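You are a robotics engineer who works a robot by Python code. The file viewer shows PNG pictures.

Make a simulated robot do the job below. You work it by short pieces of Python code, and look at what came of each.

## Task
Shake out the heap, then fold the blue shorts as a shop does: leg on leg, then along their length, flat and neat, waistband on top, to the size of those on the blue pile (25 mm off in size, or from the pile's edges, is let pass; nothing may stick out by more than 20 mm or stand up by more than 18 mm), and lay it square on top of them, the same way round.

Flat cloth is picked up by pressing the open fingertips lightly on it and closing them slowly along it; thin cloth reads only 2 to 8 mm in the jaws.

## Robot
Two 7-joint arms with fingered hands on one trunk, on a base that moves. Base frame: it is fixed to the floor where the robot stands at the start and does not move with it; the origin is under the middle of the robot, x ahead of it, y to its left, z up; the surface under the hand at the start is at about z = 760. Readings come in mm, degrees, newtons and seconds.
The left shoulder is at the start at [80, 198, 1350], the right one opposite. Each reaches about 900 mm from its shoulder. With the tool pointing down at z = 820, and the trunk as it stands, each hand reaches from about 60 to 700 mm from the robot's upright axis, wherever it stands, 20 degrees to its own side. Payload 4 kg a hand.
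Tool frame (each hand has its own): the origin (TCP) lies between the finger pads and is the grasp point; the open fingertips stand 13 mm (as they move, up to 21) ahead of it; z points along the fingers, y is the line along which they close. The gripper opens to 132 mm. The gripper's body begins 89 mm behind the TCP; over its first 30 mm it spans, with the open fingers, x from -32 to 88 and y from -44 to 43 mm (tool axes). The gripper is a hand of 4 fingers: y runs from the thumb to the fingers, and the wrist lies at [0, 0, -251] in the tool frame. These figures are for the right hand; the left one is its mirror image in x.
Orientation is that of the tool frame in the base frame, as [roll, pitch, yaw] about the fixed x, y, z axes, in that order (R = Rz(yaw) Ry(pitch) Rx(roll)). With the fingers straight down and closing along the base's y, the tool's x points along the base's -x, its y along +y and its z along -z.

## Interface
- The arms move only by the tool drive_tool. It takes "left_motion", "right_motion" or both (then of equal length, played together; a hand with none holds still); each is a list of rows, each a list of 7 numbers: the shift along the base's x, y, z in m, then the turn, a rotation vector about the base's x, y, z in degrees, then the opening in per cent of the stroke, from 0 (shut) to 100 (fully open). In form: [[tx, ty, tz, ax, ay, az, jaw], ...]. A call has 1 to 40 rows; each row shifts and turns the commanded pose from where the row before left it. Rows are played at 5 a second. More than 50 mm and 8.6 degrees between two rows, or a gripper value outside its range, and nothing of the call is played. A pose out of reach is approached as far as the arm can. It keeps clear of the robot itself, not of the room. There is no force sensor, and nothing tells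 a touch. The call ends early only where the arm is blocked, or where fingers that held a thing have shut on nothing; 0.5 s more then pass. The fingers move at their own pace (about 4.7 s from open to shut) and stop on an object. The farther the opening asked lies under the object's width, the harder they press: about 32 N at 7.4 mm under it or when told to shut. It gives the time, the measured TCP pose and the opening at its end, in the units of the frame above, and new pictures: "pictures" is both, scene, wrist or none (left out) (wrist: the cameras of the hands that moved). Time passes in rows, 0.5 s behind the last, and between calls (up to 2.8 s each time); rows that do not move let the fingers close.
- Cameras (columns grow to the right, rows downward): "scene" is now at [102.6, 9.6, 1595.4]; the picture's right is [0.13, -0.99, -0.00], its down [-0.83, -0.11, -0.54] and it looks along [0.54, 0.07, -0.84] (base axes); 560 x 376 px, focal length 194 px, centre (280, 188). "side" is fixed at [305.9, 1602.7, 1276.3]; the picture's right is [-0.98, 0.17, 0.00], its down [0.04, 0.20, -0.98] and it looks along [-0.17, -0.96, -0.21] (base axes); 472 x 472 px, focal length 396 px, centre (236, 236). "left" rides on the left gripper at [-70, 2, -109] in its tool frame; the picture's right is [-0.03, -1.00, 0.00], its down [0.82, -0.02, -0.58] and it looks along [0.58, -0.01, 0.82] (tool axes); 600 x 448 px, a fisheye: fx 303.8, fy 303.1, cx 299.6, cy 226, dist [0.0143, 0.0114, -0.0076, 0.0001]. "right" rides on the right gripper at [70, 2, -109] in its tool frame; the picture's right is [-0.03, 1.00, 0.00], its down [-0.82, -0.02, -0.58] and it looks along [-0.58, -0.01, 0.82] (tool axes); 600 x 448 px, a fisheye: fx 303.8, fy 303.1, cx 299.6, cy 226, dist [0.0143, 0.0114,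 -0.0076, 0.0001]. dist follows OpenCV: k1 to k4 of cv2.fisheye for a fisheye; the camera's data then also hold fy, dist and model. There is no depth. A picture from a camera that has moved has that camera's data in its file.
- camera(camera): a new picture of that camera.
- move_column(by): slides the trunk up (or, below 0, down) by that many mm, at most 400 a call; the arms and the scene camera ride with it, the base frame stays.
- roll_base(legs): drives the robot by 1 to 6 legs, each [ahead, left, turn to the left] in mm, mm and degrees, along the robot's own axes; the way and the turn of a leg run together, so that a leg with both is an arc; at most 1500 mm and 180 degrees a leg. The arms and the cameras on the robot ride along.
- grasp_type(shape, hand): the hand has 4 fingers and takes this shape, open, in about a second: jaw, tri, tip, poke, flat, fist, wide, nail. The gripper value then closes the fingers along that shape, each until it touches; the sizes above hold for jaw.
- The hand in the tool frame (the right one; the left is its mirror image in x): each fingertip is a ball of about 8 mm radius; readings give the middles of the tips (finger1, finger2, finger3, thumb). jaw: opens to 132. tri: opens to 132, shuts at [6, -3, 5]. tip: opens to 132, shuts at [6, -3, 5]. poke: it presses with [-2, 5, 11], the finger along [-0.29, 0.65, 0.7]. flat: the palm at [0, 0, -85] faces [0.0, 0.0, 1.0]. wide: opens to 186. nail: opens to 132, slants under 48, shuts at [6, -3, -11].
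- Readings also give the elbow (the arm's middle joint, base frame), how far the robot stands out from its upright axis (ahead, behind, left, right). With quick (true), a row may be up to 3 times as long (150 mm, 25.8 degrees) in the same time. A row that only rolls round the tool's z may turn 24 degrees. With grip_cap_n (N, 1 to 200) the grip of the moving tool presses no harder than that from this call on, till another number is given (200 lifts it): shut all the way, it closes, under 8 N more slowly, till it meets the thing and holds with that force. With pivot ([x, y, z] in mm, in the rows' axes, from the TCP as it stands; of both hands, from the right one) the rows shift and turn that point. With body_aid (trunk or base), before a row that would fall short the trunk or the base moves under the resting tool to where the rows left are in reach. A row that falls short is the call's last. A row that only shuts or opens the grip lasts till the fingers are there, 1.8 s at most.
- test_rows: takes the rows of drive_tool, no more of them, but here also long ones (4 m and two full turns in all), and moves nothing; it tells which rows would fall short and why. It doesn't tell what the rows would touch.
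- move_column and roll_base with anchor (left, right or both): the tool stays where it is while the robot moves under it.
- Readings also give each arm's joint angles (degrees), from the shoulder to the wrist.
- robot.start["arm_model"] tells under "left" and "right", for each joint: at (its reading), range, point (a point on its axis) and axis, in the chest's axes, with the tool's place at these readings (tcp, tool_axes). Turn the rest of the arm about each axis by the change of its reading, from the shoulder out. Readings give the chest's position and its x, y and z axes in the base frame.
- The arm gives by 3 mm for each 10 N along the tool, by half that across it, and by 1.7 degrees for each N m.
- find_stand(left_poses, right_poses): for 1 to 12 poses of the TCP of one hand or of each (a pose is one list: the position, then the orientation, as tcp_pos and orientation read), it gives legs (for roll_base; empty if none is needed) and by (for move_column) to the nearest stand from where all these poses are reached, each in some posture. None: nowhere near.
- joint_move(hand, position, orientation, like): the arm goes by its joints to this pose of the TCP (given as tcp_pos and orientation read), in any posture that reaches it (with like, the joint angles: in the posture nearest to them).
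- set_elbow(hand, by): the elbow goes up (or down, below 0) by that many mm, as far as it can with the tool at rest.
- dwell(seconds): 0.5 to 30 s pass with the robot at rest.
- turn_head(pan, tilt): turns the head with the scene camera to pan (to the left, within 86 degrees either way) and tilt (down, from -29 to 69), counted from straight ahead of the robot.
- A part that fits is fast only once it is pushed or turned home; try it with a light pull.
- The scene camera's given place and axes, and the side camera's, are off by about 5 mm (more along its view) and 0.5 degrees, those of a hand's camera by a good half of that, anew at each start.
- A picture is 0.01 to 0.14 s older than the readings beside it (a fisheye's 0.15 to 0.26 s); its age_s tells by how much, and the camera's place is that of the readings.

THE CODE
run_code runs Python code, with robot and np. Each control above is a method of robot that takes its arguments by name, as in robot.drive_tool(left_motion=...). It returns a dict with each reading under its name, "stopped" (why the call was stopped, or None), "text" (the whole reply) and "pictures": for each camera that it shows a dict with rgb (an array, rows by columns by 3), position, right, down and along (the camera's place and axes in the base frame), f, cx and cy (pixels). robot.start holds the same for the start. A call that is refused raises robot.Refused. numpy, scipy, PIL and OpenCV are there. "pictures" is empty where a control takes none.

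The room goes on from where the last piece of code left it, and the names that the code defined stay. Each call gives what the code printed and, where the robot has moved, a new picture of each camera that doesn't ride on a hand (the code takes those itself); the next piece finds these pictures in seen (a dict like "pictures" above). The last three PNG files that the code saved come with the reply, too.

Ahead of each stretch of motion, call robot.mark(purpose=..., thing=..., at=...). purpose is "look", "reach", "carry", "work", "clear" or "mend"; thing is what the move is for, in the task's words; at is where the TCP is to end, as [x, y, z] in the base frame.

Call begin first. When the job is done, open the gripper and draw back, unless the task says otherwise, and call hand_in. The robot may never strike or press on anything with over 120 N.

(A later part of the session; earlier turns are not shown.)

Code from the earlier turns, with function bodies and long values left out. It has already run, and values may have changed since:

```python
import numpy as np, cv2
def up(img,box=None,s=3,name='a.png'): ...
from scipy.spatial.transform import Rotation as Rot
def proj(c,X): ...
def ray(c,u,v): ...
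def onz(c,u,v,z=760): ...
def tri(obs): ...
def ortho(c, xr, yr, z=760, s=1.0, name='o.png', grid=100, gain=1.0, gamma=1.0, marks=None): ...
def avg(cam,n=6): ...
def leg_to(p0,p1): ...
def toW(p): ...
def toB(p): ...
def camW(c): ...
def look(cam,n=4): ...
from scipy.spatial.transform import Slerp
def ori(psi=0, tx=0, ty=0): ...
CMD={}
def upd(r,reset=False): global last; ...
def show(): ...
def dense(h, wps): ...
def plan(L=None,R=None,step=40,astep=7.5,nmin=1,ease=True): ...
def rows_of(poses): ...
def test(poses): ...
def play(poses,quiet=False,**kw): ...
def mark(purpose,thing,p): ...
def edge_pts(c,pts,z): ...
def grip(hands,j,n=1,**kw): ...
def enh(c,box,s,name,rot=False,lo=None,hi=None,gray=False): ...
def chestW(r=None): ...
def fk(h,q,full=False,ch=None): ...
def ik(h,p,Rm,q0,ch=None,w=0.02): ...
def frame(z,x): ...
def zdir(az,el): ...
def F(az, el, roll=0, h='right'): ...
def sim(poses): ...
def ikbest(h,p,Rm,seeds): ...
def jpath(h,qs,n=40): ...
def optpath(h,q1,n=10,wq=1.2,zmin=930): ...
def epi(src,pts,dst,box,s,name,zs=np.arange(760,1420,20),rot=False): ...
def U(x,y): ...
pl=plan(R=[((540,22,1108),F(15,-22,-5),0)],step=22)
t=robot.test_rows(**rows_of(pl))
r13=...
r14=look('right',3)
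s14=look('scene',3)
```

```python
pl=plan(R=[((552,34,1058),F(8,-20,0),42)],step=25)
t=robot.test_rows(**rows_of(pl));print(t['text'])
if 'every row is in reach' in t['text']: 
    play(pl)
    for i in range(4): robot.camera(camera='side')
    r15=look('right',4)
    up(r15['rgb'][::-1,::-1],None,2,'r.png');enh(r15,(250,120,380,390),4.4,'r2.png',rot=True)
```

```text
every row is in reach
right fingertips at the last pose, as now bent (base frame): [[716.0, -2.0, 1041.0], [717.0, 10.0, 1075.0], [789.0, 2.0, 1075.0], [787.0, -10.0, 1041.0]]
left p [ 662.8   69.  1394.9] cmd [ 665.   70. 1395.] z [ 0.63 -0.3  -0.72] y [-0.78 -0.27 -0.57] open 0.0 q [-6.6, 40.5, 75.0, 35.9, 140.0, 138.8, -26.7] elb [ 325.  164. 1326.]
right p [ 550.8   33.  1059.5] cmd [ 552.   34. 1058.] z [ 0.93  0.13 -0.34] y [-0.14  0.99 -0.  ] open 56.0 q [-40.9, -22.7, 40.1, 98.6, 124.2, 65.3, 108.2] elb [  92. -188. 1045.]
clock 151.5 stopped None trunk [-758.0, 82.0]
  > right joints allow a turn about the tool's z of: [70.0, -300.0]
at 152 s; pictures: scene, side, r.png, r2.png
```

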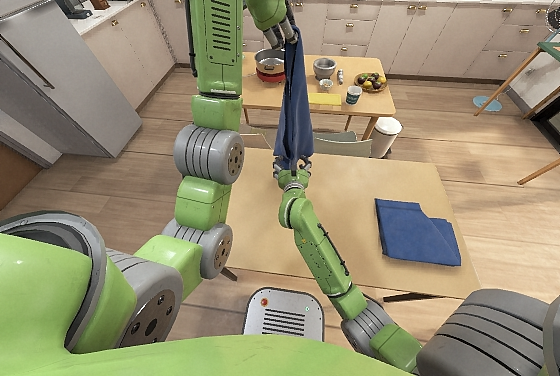

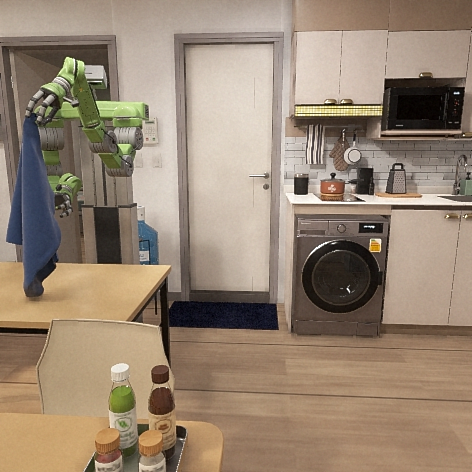

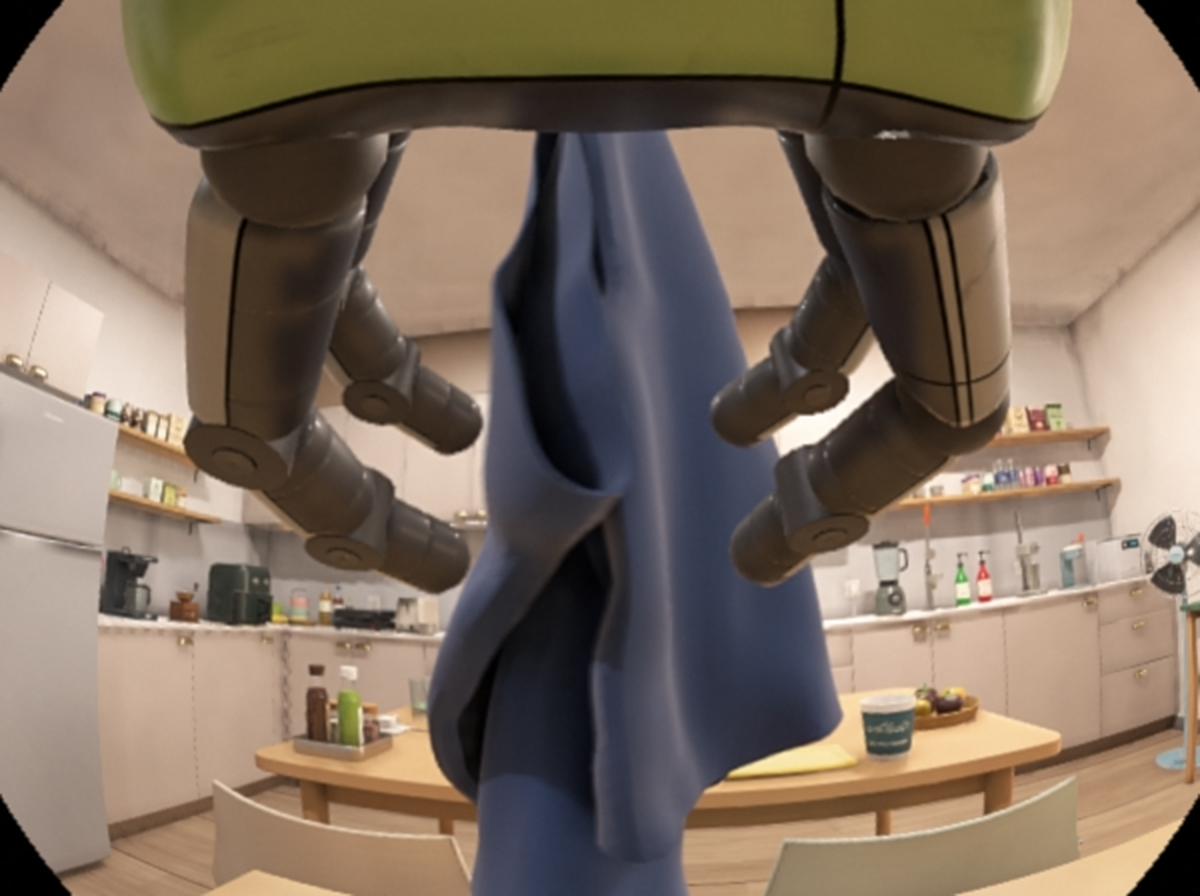

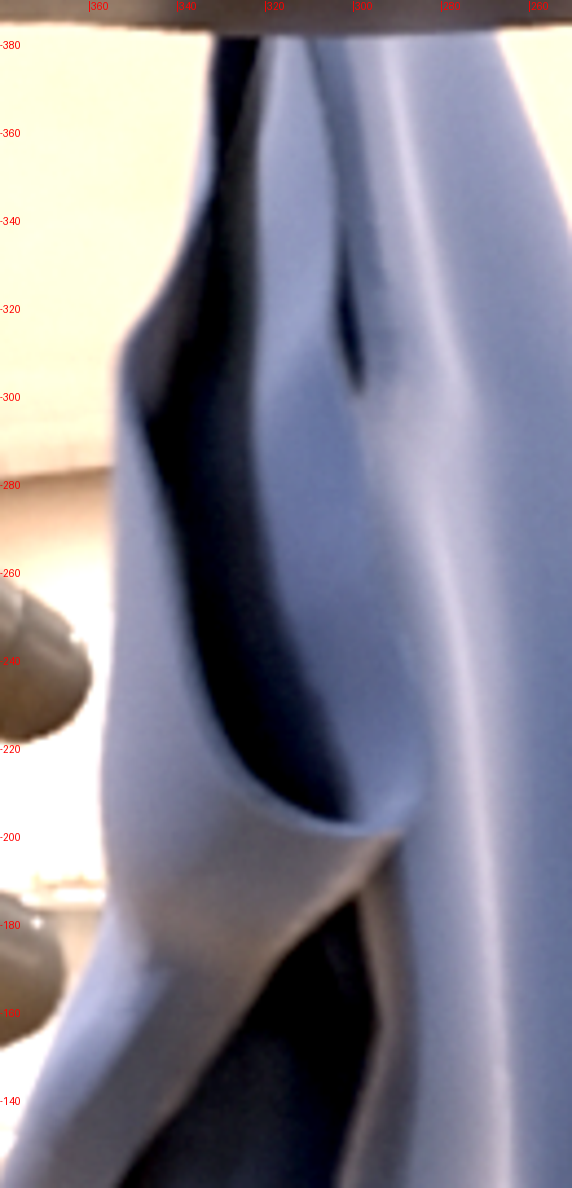

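```python
print('bottom',tri([(r14,329,110),(r15,298,201)]))
print('right',tri([(r14,313,122),(r15,285,212)]))
print('left kink',tri([(r14,361,236),(r15,353,309)]))
print('gap bottom',tri([(r14,310,216),(r15,298,301)]))
print('ridge shoulder',tri([(r14,272,243),(r15,276,305)]))
print('fold kink',tri([(r14,*U(577,728)),(r15,294,159)]))
# ridge line of the fold: intersect planes from the two views
from scipy.ndimage import gaussian_filter
def ridge(c,v,u0,u1):
    g=gaussian_filter(c['rgb'][...,0].astype(float),1.2); return u0+np.argmax(g[v,u0:u1])+.5
A=[ray(r14,ridge(r14,v,270,300),v+.5) for v in range(40,200,4)]
for v in (160,180,200,220,240,260):
    u=ridge(r15,v,255,290); d=ray(r15,u,v+.5); best=None
    for a in A:
        n=np.cross(a,d); e=abs((r15['position']-r14['position'])@n)/np.linalg.norm(n)
        if best is None or e<best[0]:
            t=np.linalg.lstsq(np.stack([a,-d],1),r15['position']-r14['position'],rcond=None)[0]; best=(e,r14['position']+a*t[0])
    print(v,u,round(best[0],1),best[1].round())
```

```text
bottom (array([ 562.50529264,   37.72320332, 1058.86511877]), [np.float64(3.7461160914870426), np.float64(3.7461160914870995)])
right (array([ 568.99182547,   31.92864454, 1065.16329594]), [np.float64(3.6507751365391257), np.float64(3.6507751365390537)])
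left kink (array([ 579.13052979,   71.46346135, 1129.84025837]), [np.float64(3.2171608773143316), np.float64(3.217160877314526)])
gap bottom (array([ 574.53601135,   36.6137789 , 1116.97065707]), [np.float64(2.2885634091428937), np.float64(2.2885634091426885)])
ridge shoulder (array([ 623.10500217,   25.65438759, 1146.82574399]), [np.float64(2.6169685060069887), np.float64(2.616968506006994)])
fold kink (array([ 592.66904908,   38.48776355, 1039.82057205]), [np.float64(2.244834363390904), np.float64(2.244834363390978)])
160 267.5 0.2 [ 600.   22. 1039.]
180 268.5 0.4 [ 595.   23. 1050.]
200 270.5 0.0 [ 590.   23. 1061.]
220 272.5 0.2 [ 591.   24. 1072.]
240 274.5 0.5 [ 585.   23. 1082.]
260 278.5 0.4 [ 588.   26. 1096.]
at 152 s; pictures: none, as the robot has not moved
```

```python
r16=look('right',3)
print(np.abs(r16['rgb'].astype(int)-r15['rgb']).mean(),onz(r15,298,201,1060),onz(r15,285,212,1068))
RT=F(5,-22,0);pT=np.array([583,46,1074.])-RT@[-18,0,5];print(pT)
pl=plan(R=[(pT,RT,42)],step=20);pl['right']+=[(pT,RT,0)]*2
t=robot.test_rows(**rows_of(pl));print(t['text'])
if 'every row is in reach' in t['text']: 
    play(pl)
    r17=look('right',4)
    up(r17['rgb'][::-1,::-1],None,2,'r.png');enh(r17,(250,120,380,390),4.4,'r2.png',rot=True)
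```

```text
4.1552356150793655 [ 580.95715081   36.8834777  1060.        ] [ 591.90515294   30.6870337  1068.        ]
[ 571.66446196   45.00826893 1059.18372358]
every row is in reach
right fingertips at the last pose, as now bent (base frame): [[710.0, 21.0, 1042.0], [712.0, 34.0, 1076.0], [783.0, 23.0, 1076.0], [781.0, 9.0, 1042.0]]
left p [ 662.8   69.  1394.9] cmd [ 665.   70. 1395.] z [ 0.63 -0.3  -0.72] y [-0.78 -0.28 -0.57] open 0.0 q [-6.6, 40.5, 75.0, 36.0, 140.0, 138.8, -26.7] elb [ 325.  164. 1326.]
right p [ 570.6   44.2 1060.8] cmd [ 571.7   45.  1059.2] z [ 0.92  0.08 -0.38] y [-0.08  1.   -0.  ] open 0.0 q [-41.6, -16.6, 40.9, 92.8, 121.1, 71.1, 107.7] elb [ 119. -165. 1050.]
clock 158.5 stopped None trunk [-758.0, 82.0]
  > right joints allow a turn about the tool's z of: [70.0, -300.0]
at 159 s; pictures: scene, side, r.png, r2.png
```

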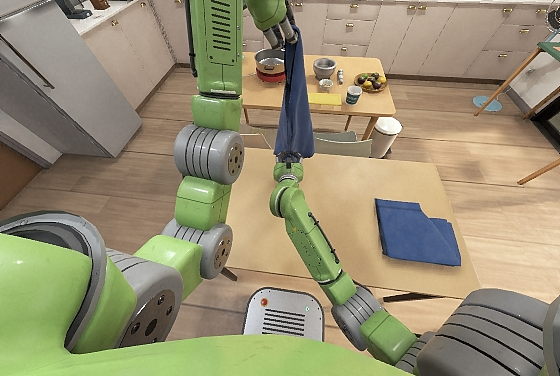

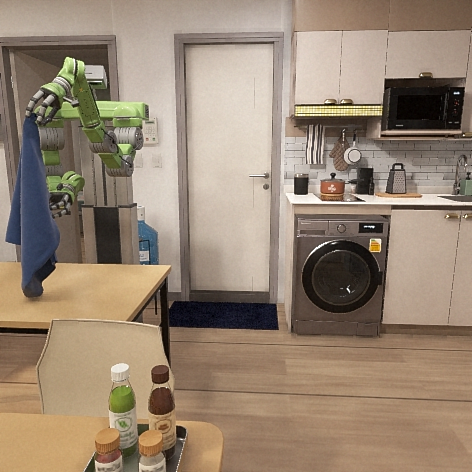

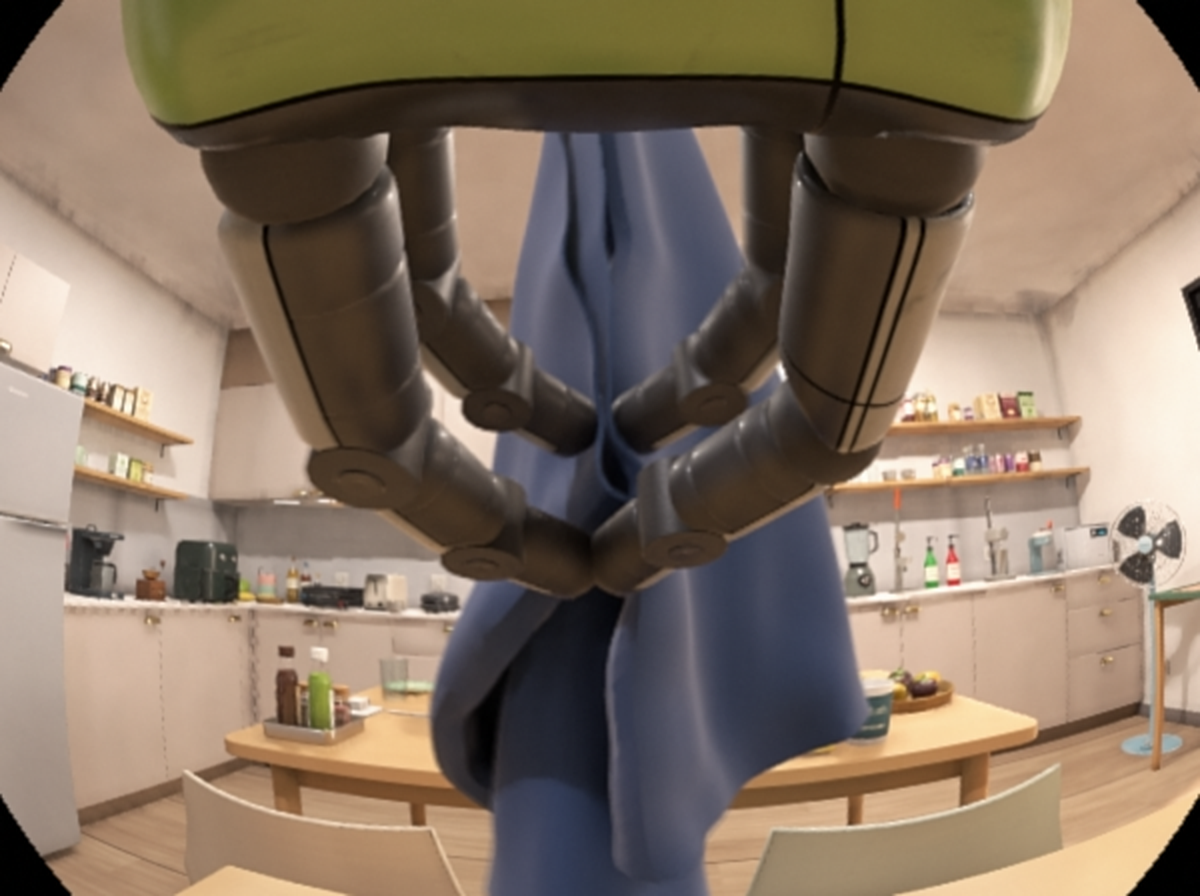

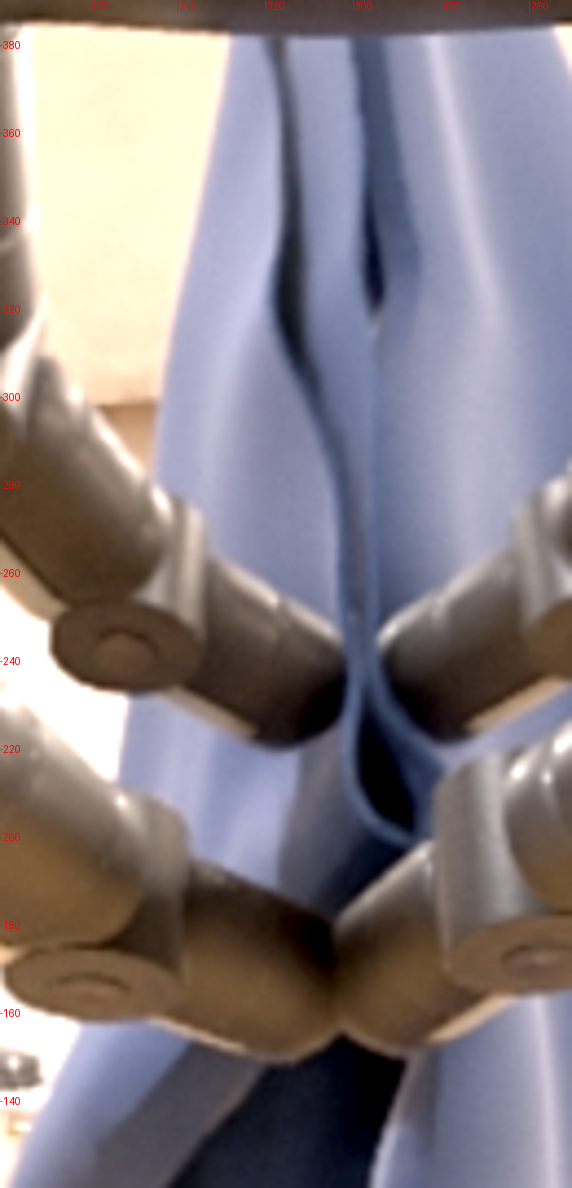

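```python
OL=np.array([18,0,5.]);OR=np.array([-18,0,5.])
def Ry(a): return Rot.from_euler('y',a,degrees=True).as_matrix()
def Rx(a): return Rot.from_euler('x',a,degrees=True).as_matrix()
def Rz(a): return Rot.from_euler('z',a,degrees=True).as_matrix()
def RLh(t): return Ry(-t)@F(-90,-68,0,'left')
def RRh(t): return Ry(-t)@ori(90)
pl0=CMD['left']['p']+CMD['left']['R']@OL;pr0=CMD['right']['p']+CMD['right']['R']@OR
print(pl0,pr0,np.linalg.norm(pl0-pr0))
def slerp(A,B,t): return Slerp([0,1],Rot.from_matrix([A,B]))(t).as_matrix()
pl1=np.array([620,225,1290.]);pr1=np.array([620,-105,1290.])
Lw=[];Rw=[]
c0=(pl0+pr0)/2;c1=(pl1+pr1)/2;v0=pl0-pr0;v1=pl1-pr1
for t in np.linspace(0,1,9)[1:]:
    v=v0*(1-t)+v1*t; v=v/np.linalg.norm(v)*(np.linalg.norm(v0)*(1-t)+np.linalg.norm(v1)*t-30*np.sin(np.pi*t)); c=c0*(1-t)+c1*t
    A=slerp(CMD['left']['R'],RLh(35),t);B=slerp(CMD['right']['R'],RRh(45),t)
    Lw.append((c+v/2-A@OL,A,0));Rw.append((c-v/2-B@OR,B,0))
pl=plan(L=Lw,R=Rw,step=22,astep=6);sim(pl)
t=robot.test_rows(**rows_of(pl));print(t['text'])
if 'every row is in reach' in t['text']: 
    mark('work','shake out the heap',Rw[-1][0])
    play(pl)
    for i in range(10): robot.camera(camera='side')
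    r18=look('right',2);l18=look('left',2);d18=look('side',2);s18=look('scene',2)
    up(np.hstack([l18['rgb'][::-1,::-1],r18['rgb'][::-1,::-1]]),None,1.3,'r.png');enh(d18,(0,110,160,310),5,'d.png');enh(s18,(180,30,400,230),5,'s.png')
```

```text
[ 668.6473837    52.03018005 1398.57521511] [ 583.   46. 1074.] 335.7393448286603
left 3 [  0.  40.  76.  34. 145. 141. -35.] 0.0 elbow [ 326.  195. 1326.]
left 7 [  9.  35.  79.  35. 150. 144. -45.] 0.0 elbow [ 315.  230. 1311.]
left 11 [ 16.  27.  82.  37. 154. 144. -54.] 0.0 elbow [ 299.  254. 1286.]
left 15 [ 20.  20.  83.  39. 157. 145. -61.] 0.0 elbow [ 284.  265. 1264.]
left 16 [ 20.  19.  84.  39. 157. 145. -62.] 0.0 elbow [ 282.  265. 1262.]
right 3 [-32. -22.  51.  96. 135.  77.  72.] 0.0 elbow [ 121. -174. 1063.]
right 7 [-21. -23.  65.  93. 142.  95.  31.] 0.0 elbow [ 150. -174. 1094.]
right 11 [-14. -15.  82.  77. 137. 114.  -4.] 0.0 elbow [ 201. -172. 1152.]
right 15 [-12.  -0.  94.  53. 127. 127. -35.] 0.0 elbow [ 241. -166. 1228.]
right 16 [-13.   2.  94.  50. 125. 128. -39.] 0.0 elbow [ 246. -164. 1235.]
every row is in reach
left fingertips at the last pose, as now bent (base frame): [[550.0, 117.0, 1274.0], [581.0, 101.0, 1285.0], [585.0, 115.0, 1294.0], [551.0, 124.0, 1279.0]]
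right fingertips at the last pose, as now bent (base frame): [[937.0, 18.0, 1286.0], [902.0, 25.0, 1287.0], [905.0, 36.0, 1298.0], [938.0, 22.0, 1293.0]]
left p [ 618.9  242.1 1287.9] cmd [ 621.2  243.6 1288.3] z [ 0.53 -0.38 -0.76] y [-0.82 -0.   -0.58] open 0.0 q [19.9, 17.6, 84.1, 40.4, 157.1, 145.0, -62.2] elb [ 278.  264. 1261.]
right p [ 614.8 -122.1 1295.8] cmd [ 616.5 -123.  1293.5] z [ 0.71  0.   -0.7 ] y [-0.7  -0.   -0.71] open 0.0 q [-12.6, 6.0, 84.5, 61.0, 120.6, 135.4, -44.8] elb [ 259. -161. 1223.]
clock 165.2 stopped None trunk [-758.0, 82.0]
  > left joints allow a turn about the tool's z of: [110.0, -240.0]
  > right joints allow a turn about the tool's z of: [240.0, -130.0]
at 167 s; pictures: scene, side, r.png, d.png, s.png
```

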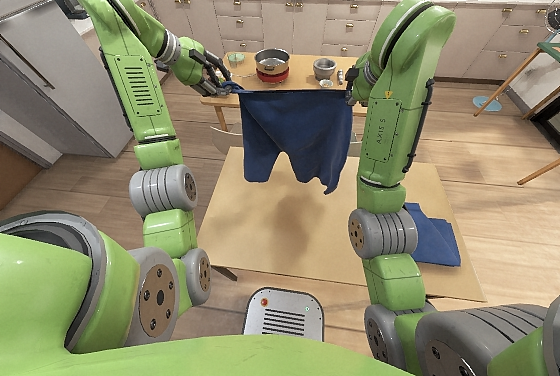

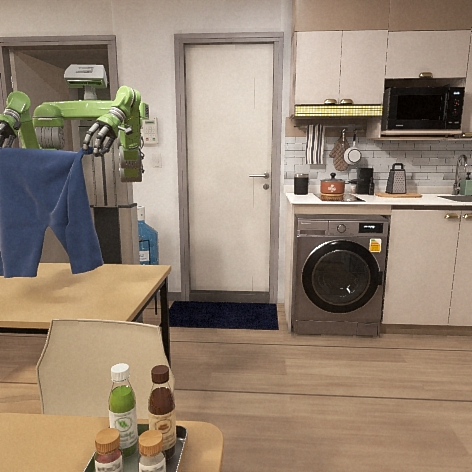

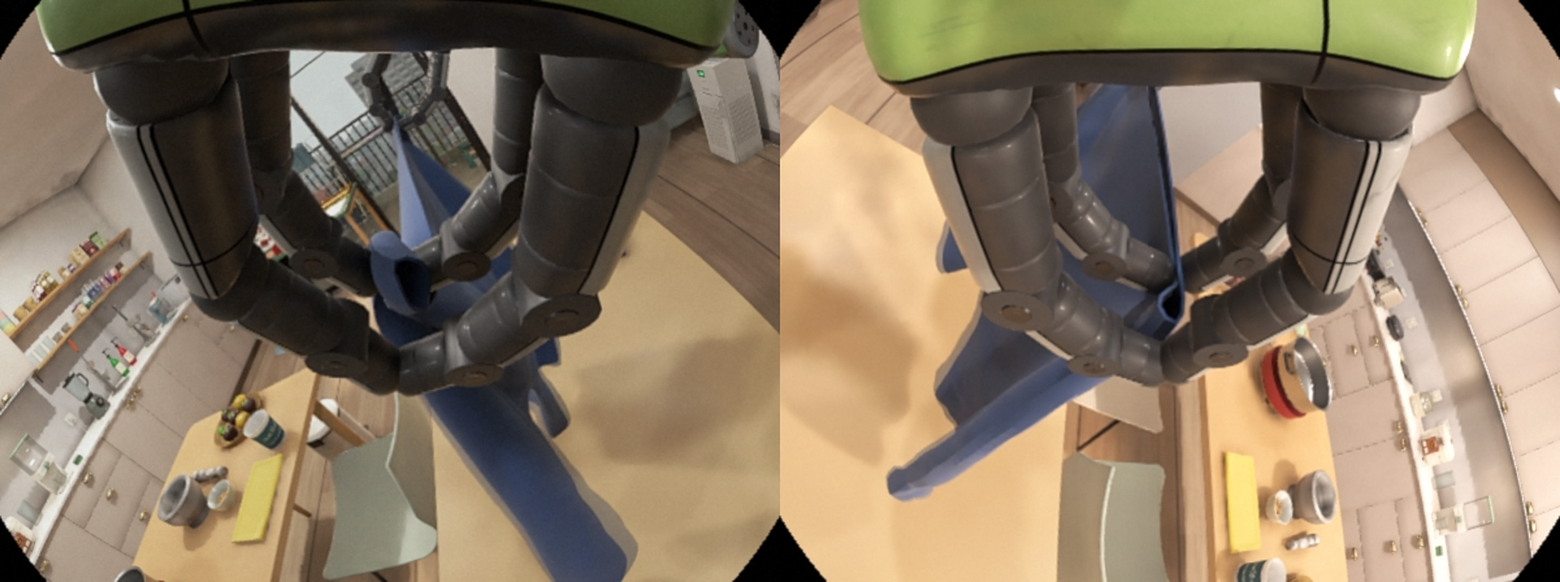

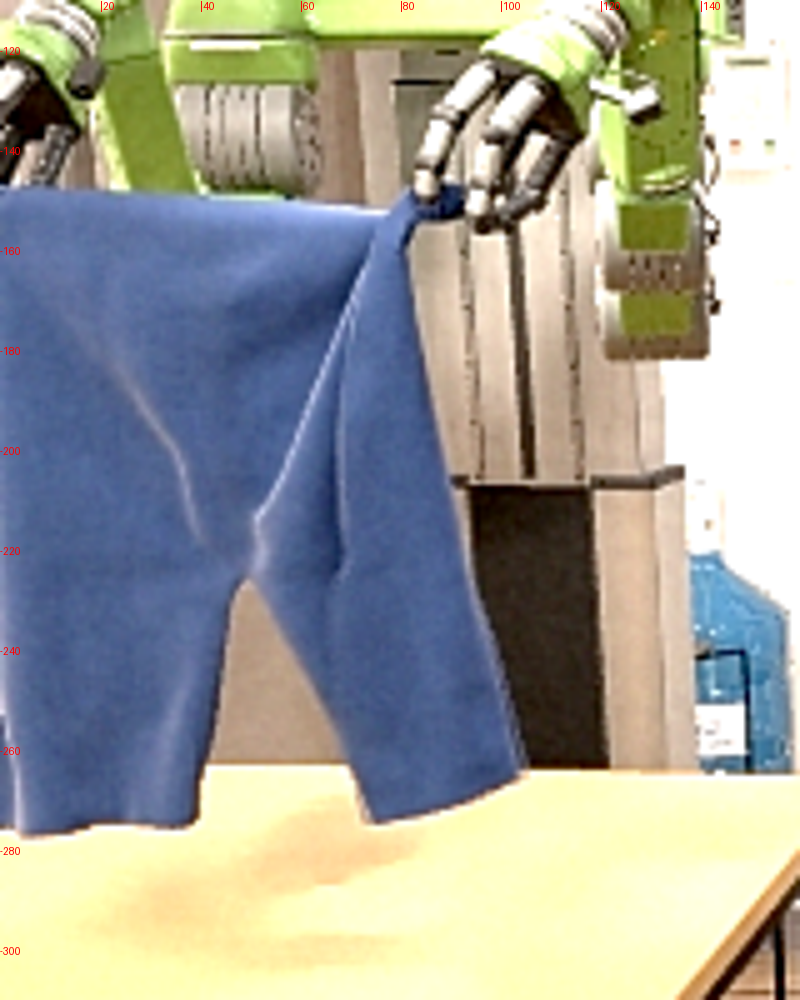

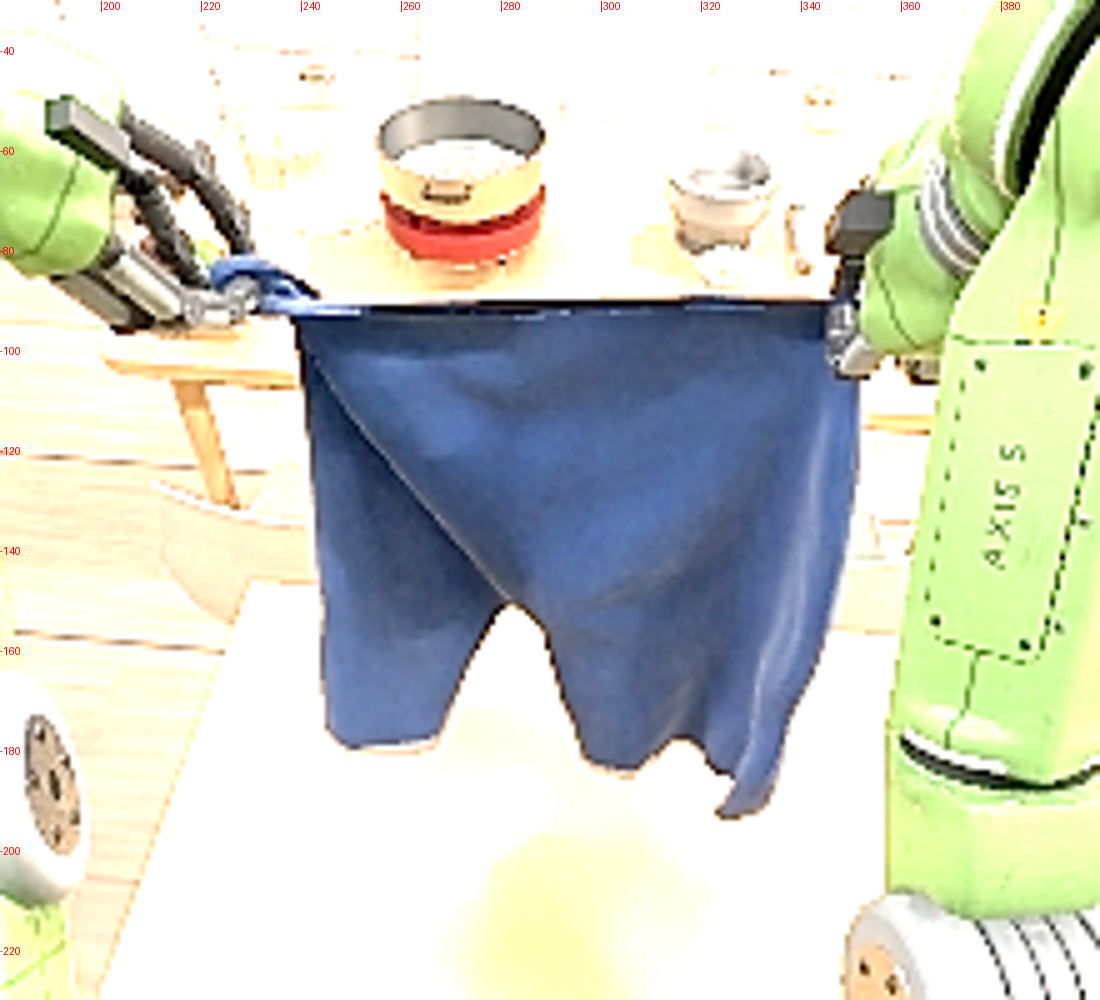

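```python
for i in range(8): robot.camera(camera='side')
r18=look('right',3);l18=look('left',3);d18=look('side',4);s18=look('scene',4)
enh(l18,(130,0,470,400),3,'l.png',rot=True);enh(s18,(210,70,360,205),7.5,'s.png');enh(d18,(0,130,125,290),7,'d.png')
print('crotch',tri([(s18,282,150),(d18,49,226)]))
print('L inner hem',tri([(s18,267,179),(d18,73,275)]),'L outer',tri([(s18,245,178),(d18,104,264)]))
print('R inner hem',tri([(s18,297,182),(d18,39,275)]))
```

```text
crotch (array([ 654.19072165,   75.65028925, 1017.43122408]), [np.float64(8.612567033673171), np.float64(8.612567033673129)])
L inner hem (array([638.75139931, 143.38174676, 827.86628533]), [np.float64(5.840357794684005), np.float64(5.8403577946839516)]) L outer (array([606.81488044, 245.71478433, 861.73925557]), [np.float64(11.09451765007535), np.float64(11.094517650075561)])
R inner hem (array([635.33045087,   2.65391707, 826.19381084]), [np.float64(12.564038808774438), np.float64(12.56403880877453)])
at 172 s; pictures: l.png, s.png, d.png
```

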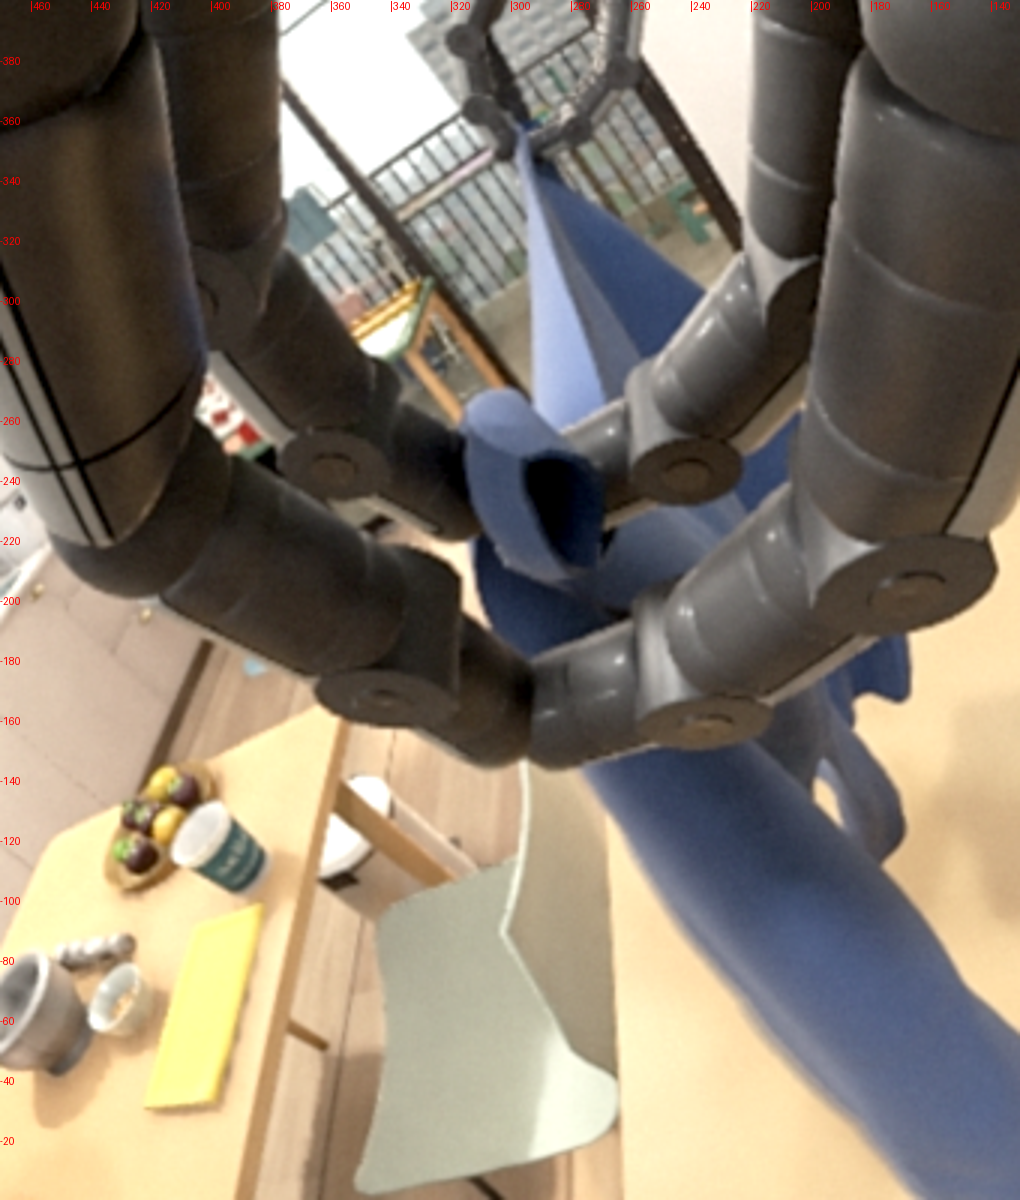

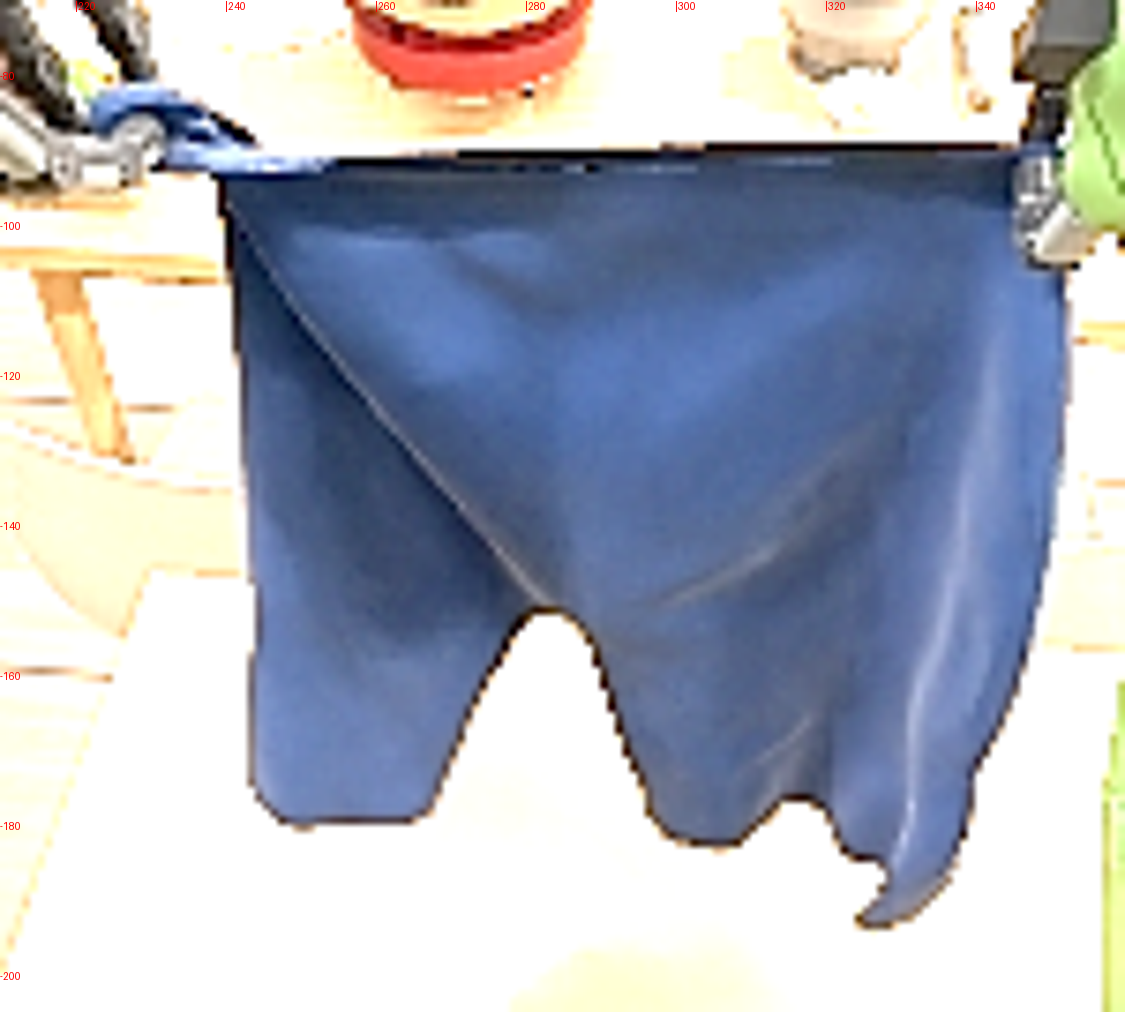

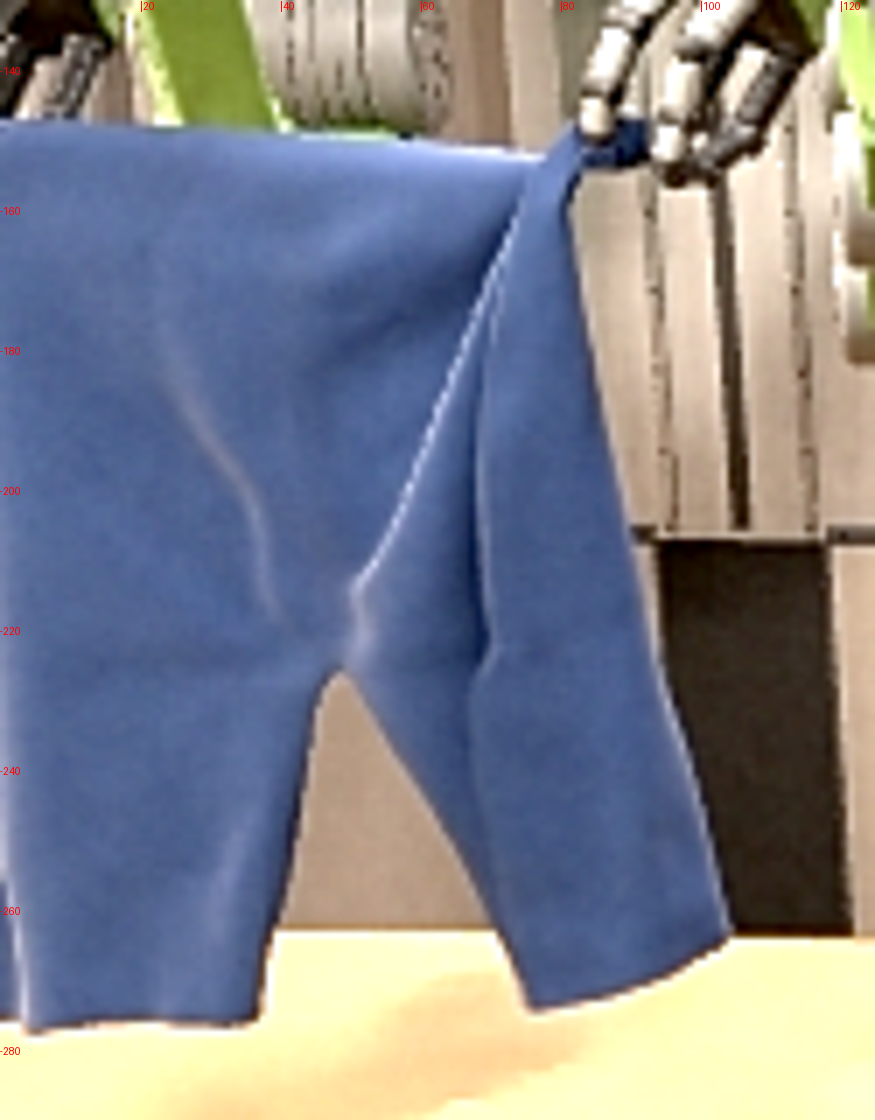

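```python
def pair(pl1,pr1,A1,B1,n=8,slack=0,jl=0,jr=0):
    pl0=CMD['left']['p']+CMD['left']['R']@OL;pr0=CMD['right']['p']+CMD['right']['R']@OR
    pl1=np.array(pl1,float);pr1=np.array(pr1,float)
    Lw=[];Rw=[];c0=(pl0+pr0)/2;c1=(pl1+pr1)/2;v0=pl0-pr0;v1=pl1-pr1
    for t in np.linspace(0,1,n+1)[1:]:
        v=v0*(1-t)+v1*t; v=v/np.linalg.norm(v)*(np.linalg.norm(v0)*(1-t)+np.linalg.norm(v1)*t-slack*np.sin(np.pi*t)); c=c0*(1-t)+c1*t
        A=slerp(CMD['left']['R'],A1,t);B=slerp(CMD['right']['R'],B1,t)
        Lw.append((c+v/2-A@OL,A,jl));Rw.append((c-v/2-B@OR,B,jr))
    return Lw,Rw
Lw,Rw=pair((585,20,1125),(660,-30,1430),F(-15,-35,0,'left'),F(15,-42,-150),slack=15)
pl=plan(L=Lw,R=Rw,step=25,astep=6);sim(pl)
t=robot.test_rows(**rows_of(pl));print(t['text'])
if 'every row is in reach' in t['text']: 
    mark('mend','twisted waistband corner of the shorts',Lw[-1][0])
    play(pl)
    for i in range(5): robot.camera(camera='side')
    l19=look('left',2);s19=look('scene',2)
    up(l19['rgb'][::-1,::-1],None,2,'l.png');enh(s19,(200,0,400,230),5,'s.png')
```

```text
left 3 [ 17.   2.  76.  66. 163. 136. -34.] 0.0 elbow [ 254.  247. 1186.]
left 7 [  8.  -7.  56.  96. 163. 123.   1.] 0.0 elbow [ 212.  212. 1102.]
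left 11 [-10. -14.  47. 107. 155. 104.  41.] 0.0 elbow [ 163.  181. 1067.]
left 14 [-22. -13.  43. 107. 144.  98.  65.] 0.0 elbow [ 154.  167. 1060.]
right 3 [-10.  15.  86.  52. 125. 134. -62.] 0.0 elbow [ 279. -165. 1257.]
right 7 [-11.  30.  84.  39. 129. 133. -80.] 0.0 elbow [ 299. -158. 1308.]
right 11 [-14.  43.  80.  30. 132. 130. -96.] 0.0 elbow [ 310. -142. 1349.]
right 14 [ -16.   48.   77.   25.  134.  128. -106.] 0.0 elbow [ 313. -134. 1366.]
every row is in reach
left fingertips at the last pose, as now bent (base frame): [[770.0, 4.0, 1095.0], [780.0, 22.0, 1125.0], [766.0, 30.0, 1124.0], [762.0, 7.0, 1095.0]]
right fingertips at the last pose, as now bent (base frame): [[862.0, 106.0, 1451.0], [844.0, 84.0, 1429.0], [831.0, 89.0, 1435.0], [855.0, 107.0, 1456.0]]
left p [ 568.5   21.9 1115.4] cmd [ 571.1   23.7 1113.1] z [ 0.8  -0.21 -0.56] y [-0.25 -0.97  0.  ] open 0.0 q [-22.4, -17.7, 50.4, 103.3, 144.0, 96.5, 66.6] elb [ 146.  168. 1064.]
right p [ 668.   -37.4 1445.4] cmd [ 668.8  -37.  1444.9] z [ 0.72  0.2  -0.67] y [-0.1  -0.92 -0.38] open 0.0 q [-16.1, 49.6, 76.5, 25.1, 133.2, 129.3, -106.1] elb [ 311. -135. 1365.]
clock 178.6 stopped None trunk [-758.0, 82.0]
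  > left joints allow a turn about the tool's z of: [240.0, -110.0]
  > right joints allow a turn about the tool's z of: [300.0, -70.0]
at 180 s; pictures: scene, side, l.png, s.png
```

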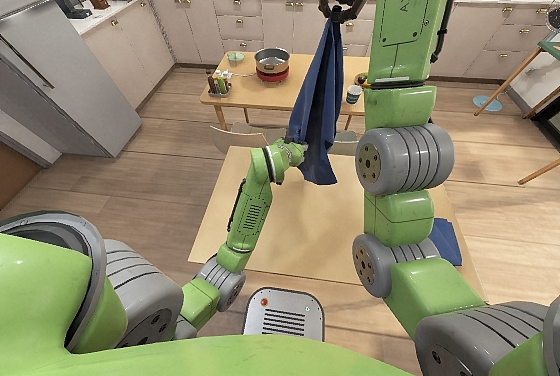

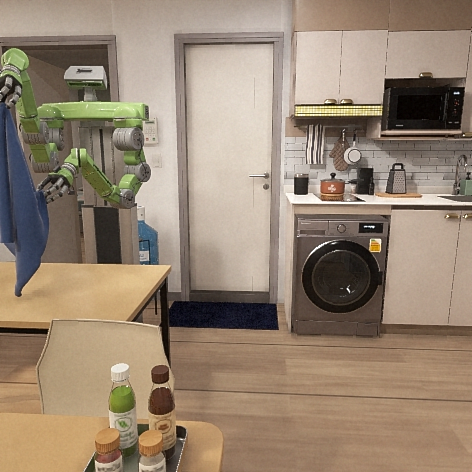

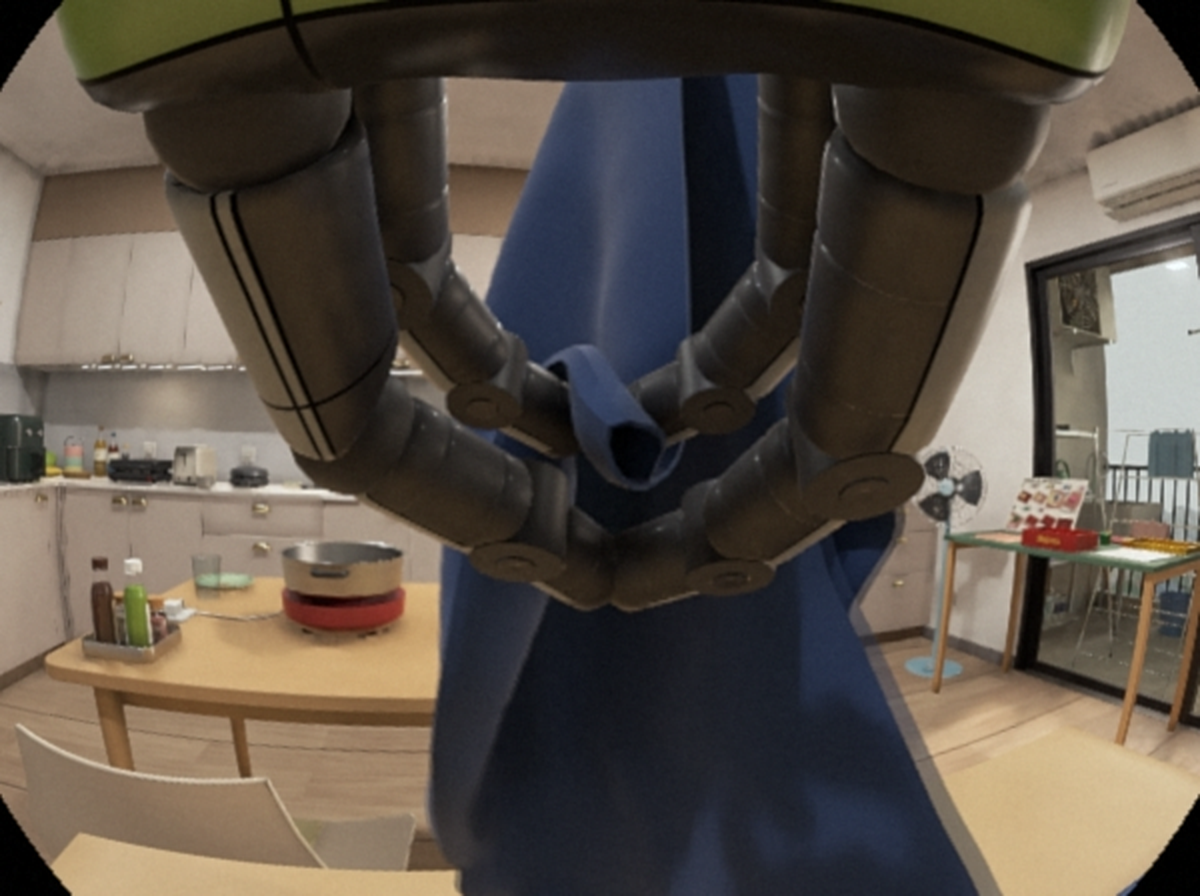

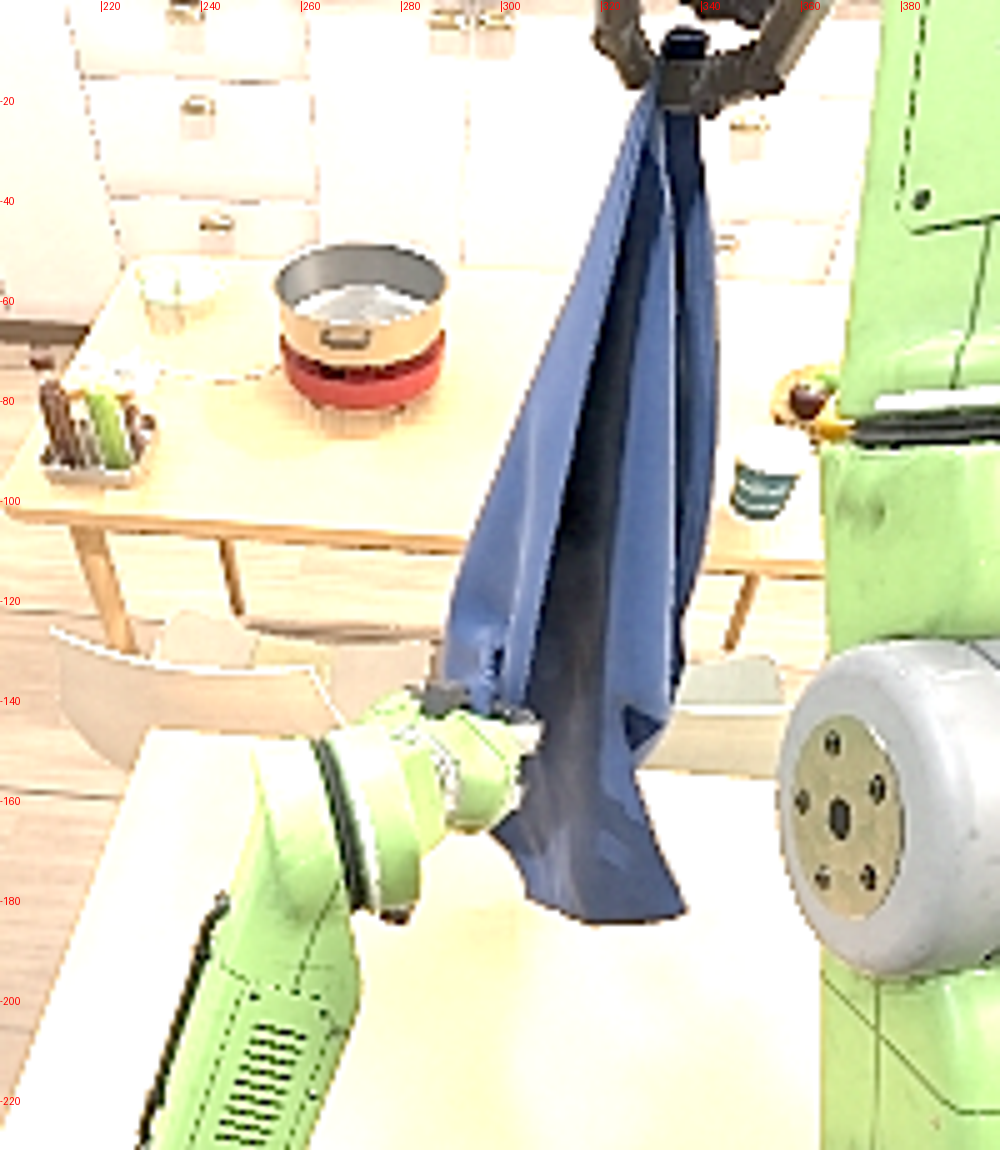

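```python
grip(['left'],50,1,quiet=True)
pl=plan(L=[((520,25,1065),F(-15,-22,0,'left'),55)],step=22);sim(pl)
t=robot.test_rows(**rows_of(pl));print(t['text'])
if 'every row is in reach' in t['text']: play(pl)
for i in range(16): robot.camera(camera='side')
l20=look('left',3);s20=look('scene',3);d20=look('side',3)
up(l20['rgb'][::-1,::-1],None,2,'l.png');enh(s20,(250,0,380,210),5.5,'s.png');enh(d20,(0,100,100,310),5,'d.png')
```

```text
left 3 [-26. -30.  37. 116. 149.  67.  83.] 0.0 elbow [  57.  208. 1038.]
left 4 [-27. -32.  34. 117. 149.  63.  86.] 0.0 elbow [  45.  215. 1037.]
every row is in reach
left fingertips at the last pose, as now bent (base frame): [[788.0, -59.0, 1047.0], [795.0, -47.0, 1080.0], [722.0, -8.0, 1080.0], [715.0, -20.0, 1046.0]]
left p [ 519.3   24.  1065.6] cmd [ 520.   25. 1065.] z [ 0.9  -0.24 -0.37] y [-0.26 -0.97 -0.  ] open 71.4 q [-27.6, -31.3, 33.9, 117.8, 147.5, 62.9, 87.1] elb [  43.  215. 1036.]
right p [ 668.   -38.  1446.1] cmd [ 668.8  -37.  1444.9] z [ 0.72  0.2  -0.67] y [-0.1  -0.92 -0.38] open 0.0 q [-15.9, 49.8, 76.3, 25.0, 133.4, 129.2, -106.1] elb [ 311. -135. 1366.]
clock 186.1 stopped None trunk [-758.0, 82.0]
  > left joints allow a turn about the tool's z of: [270.0, -80.0]
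at 189 s; pictures: scene, side, l.png, s.png, d.png
```

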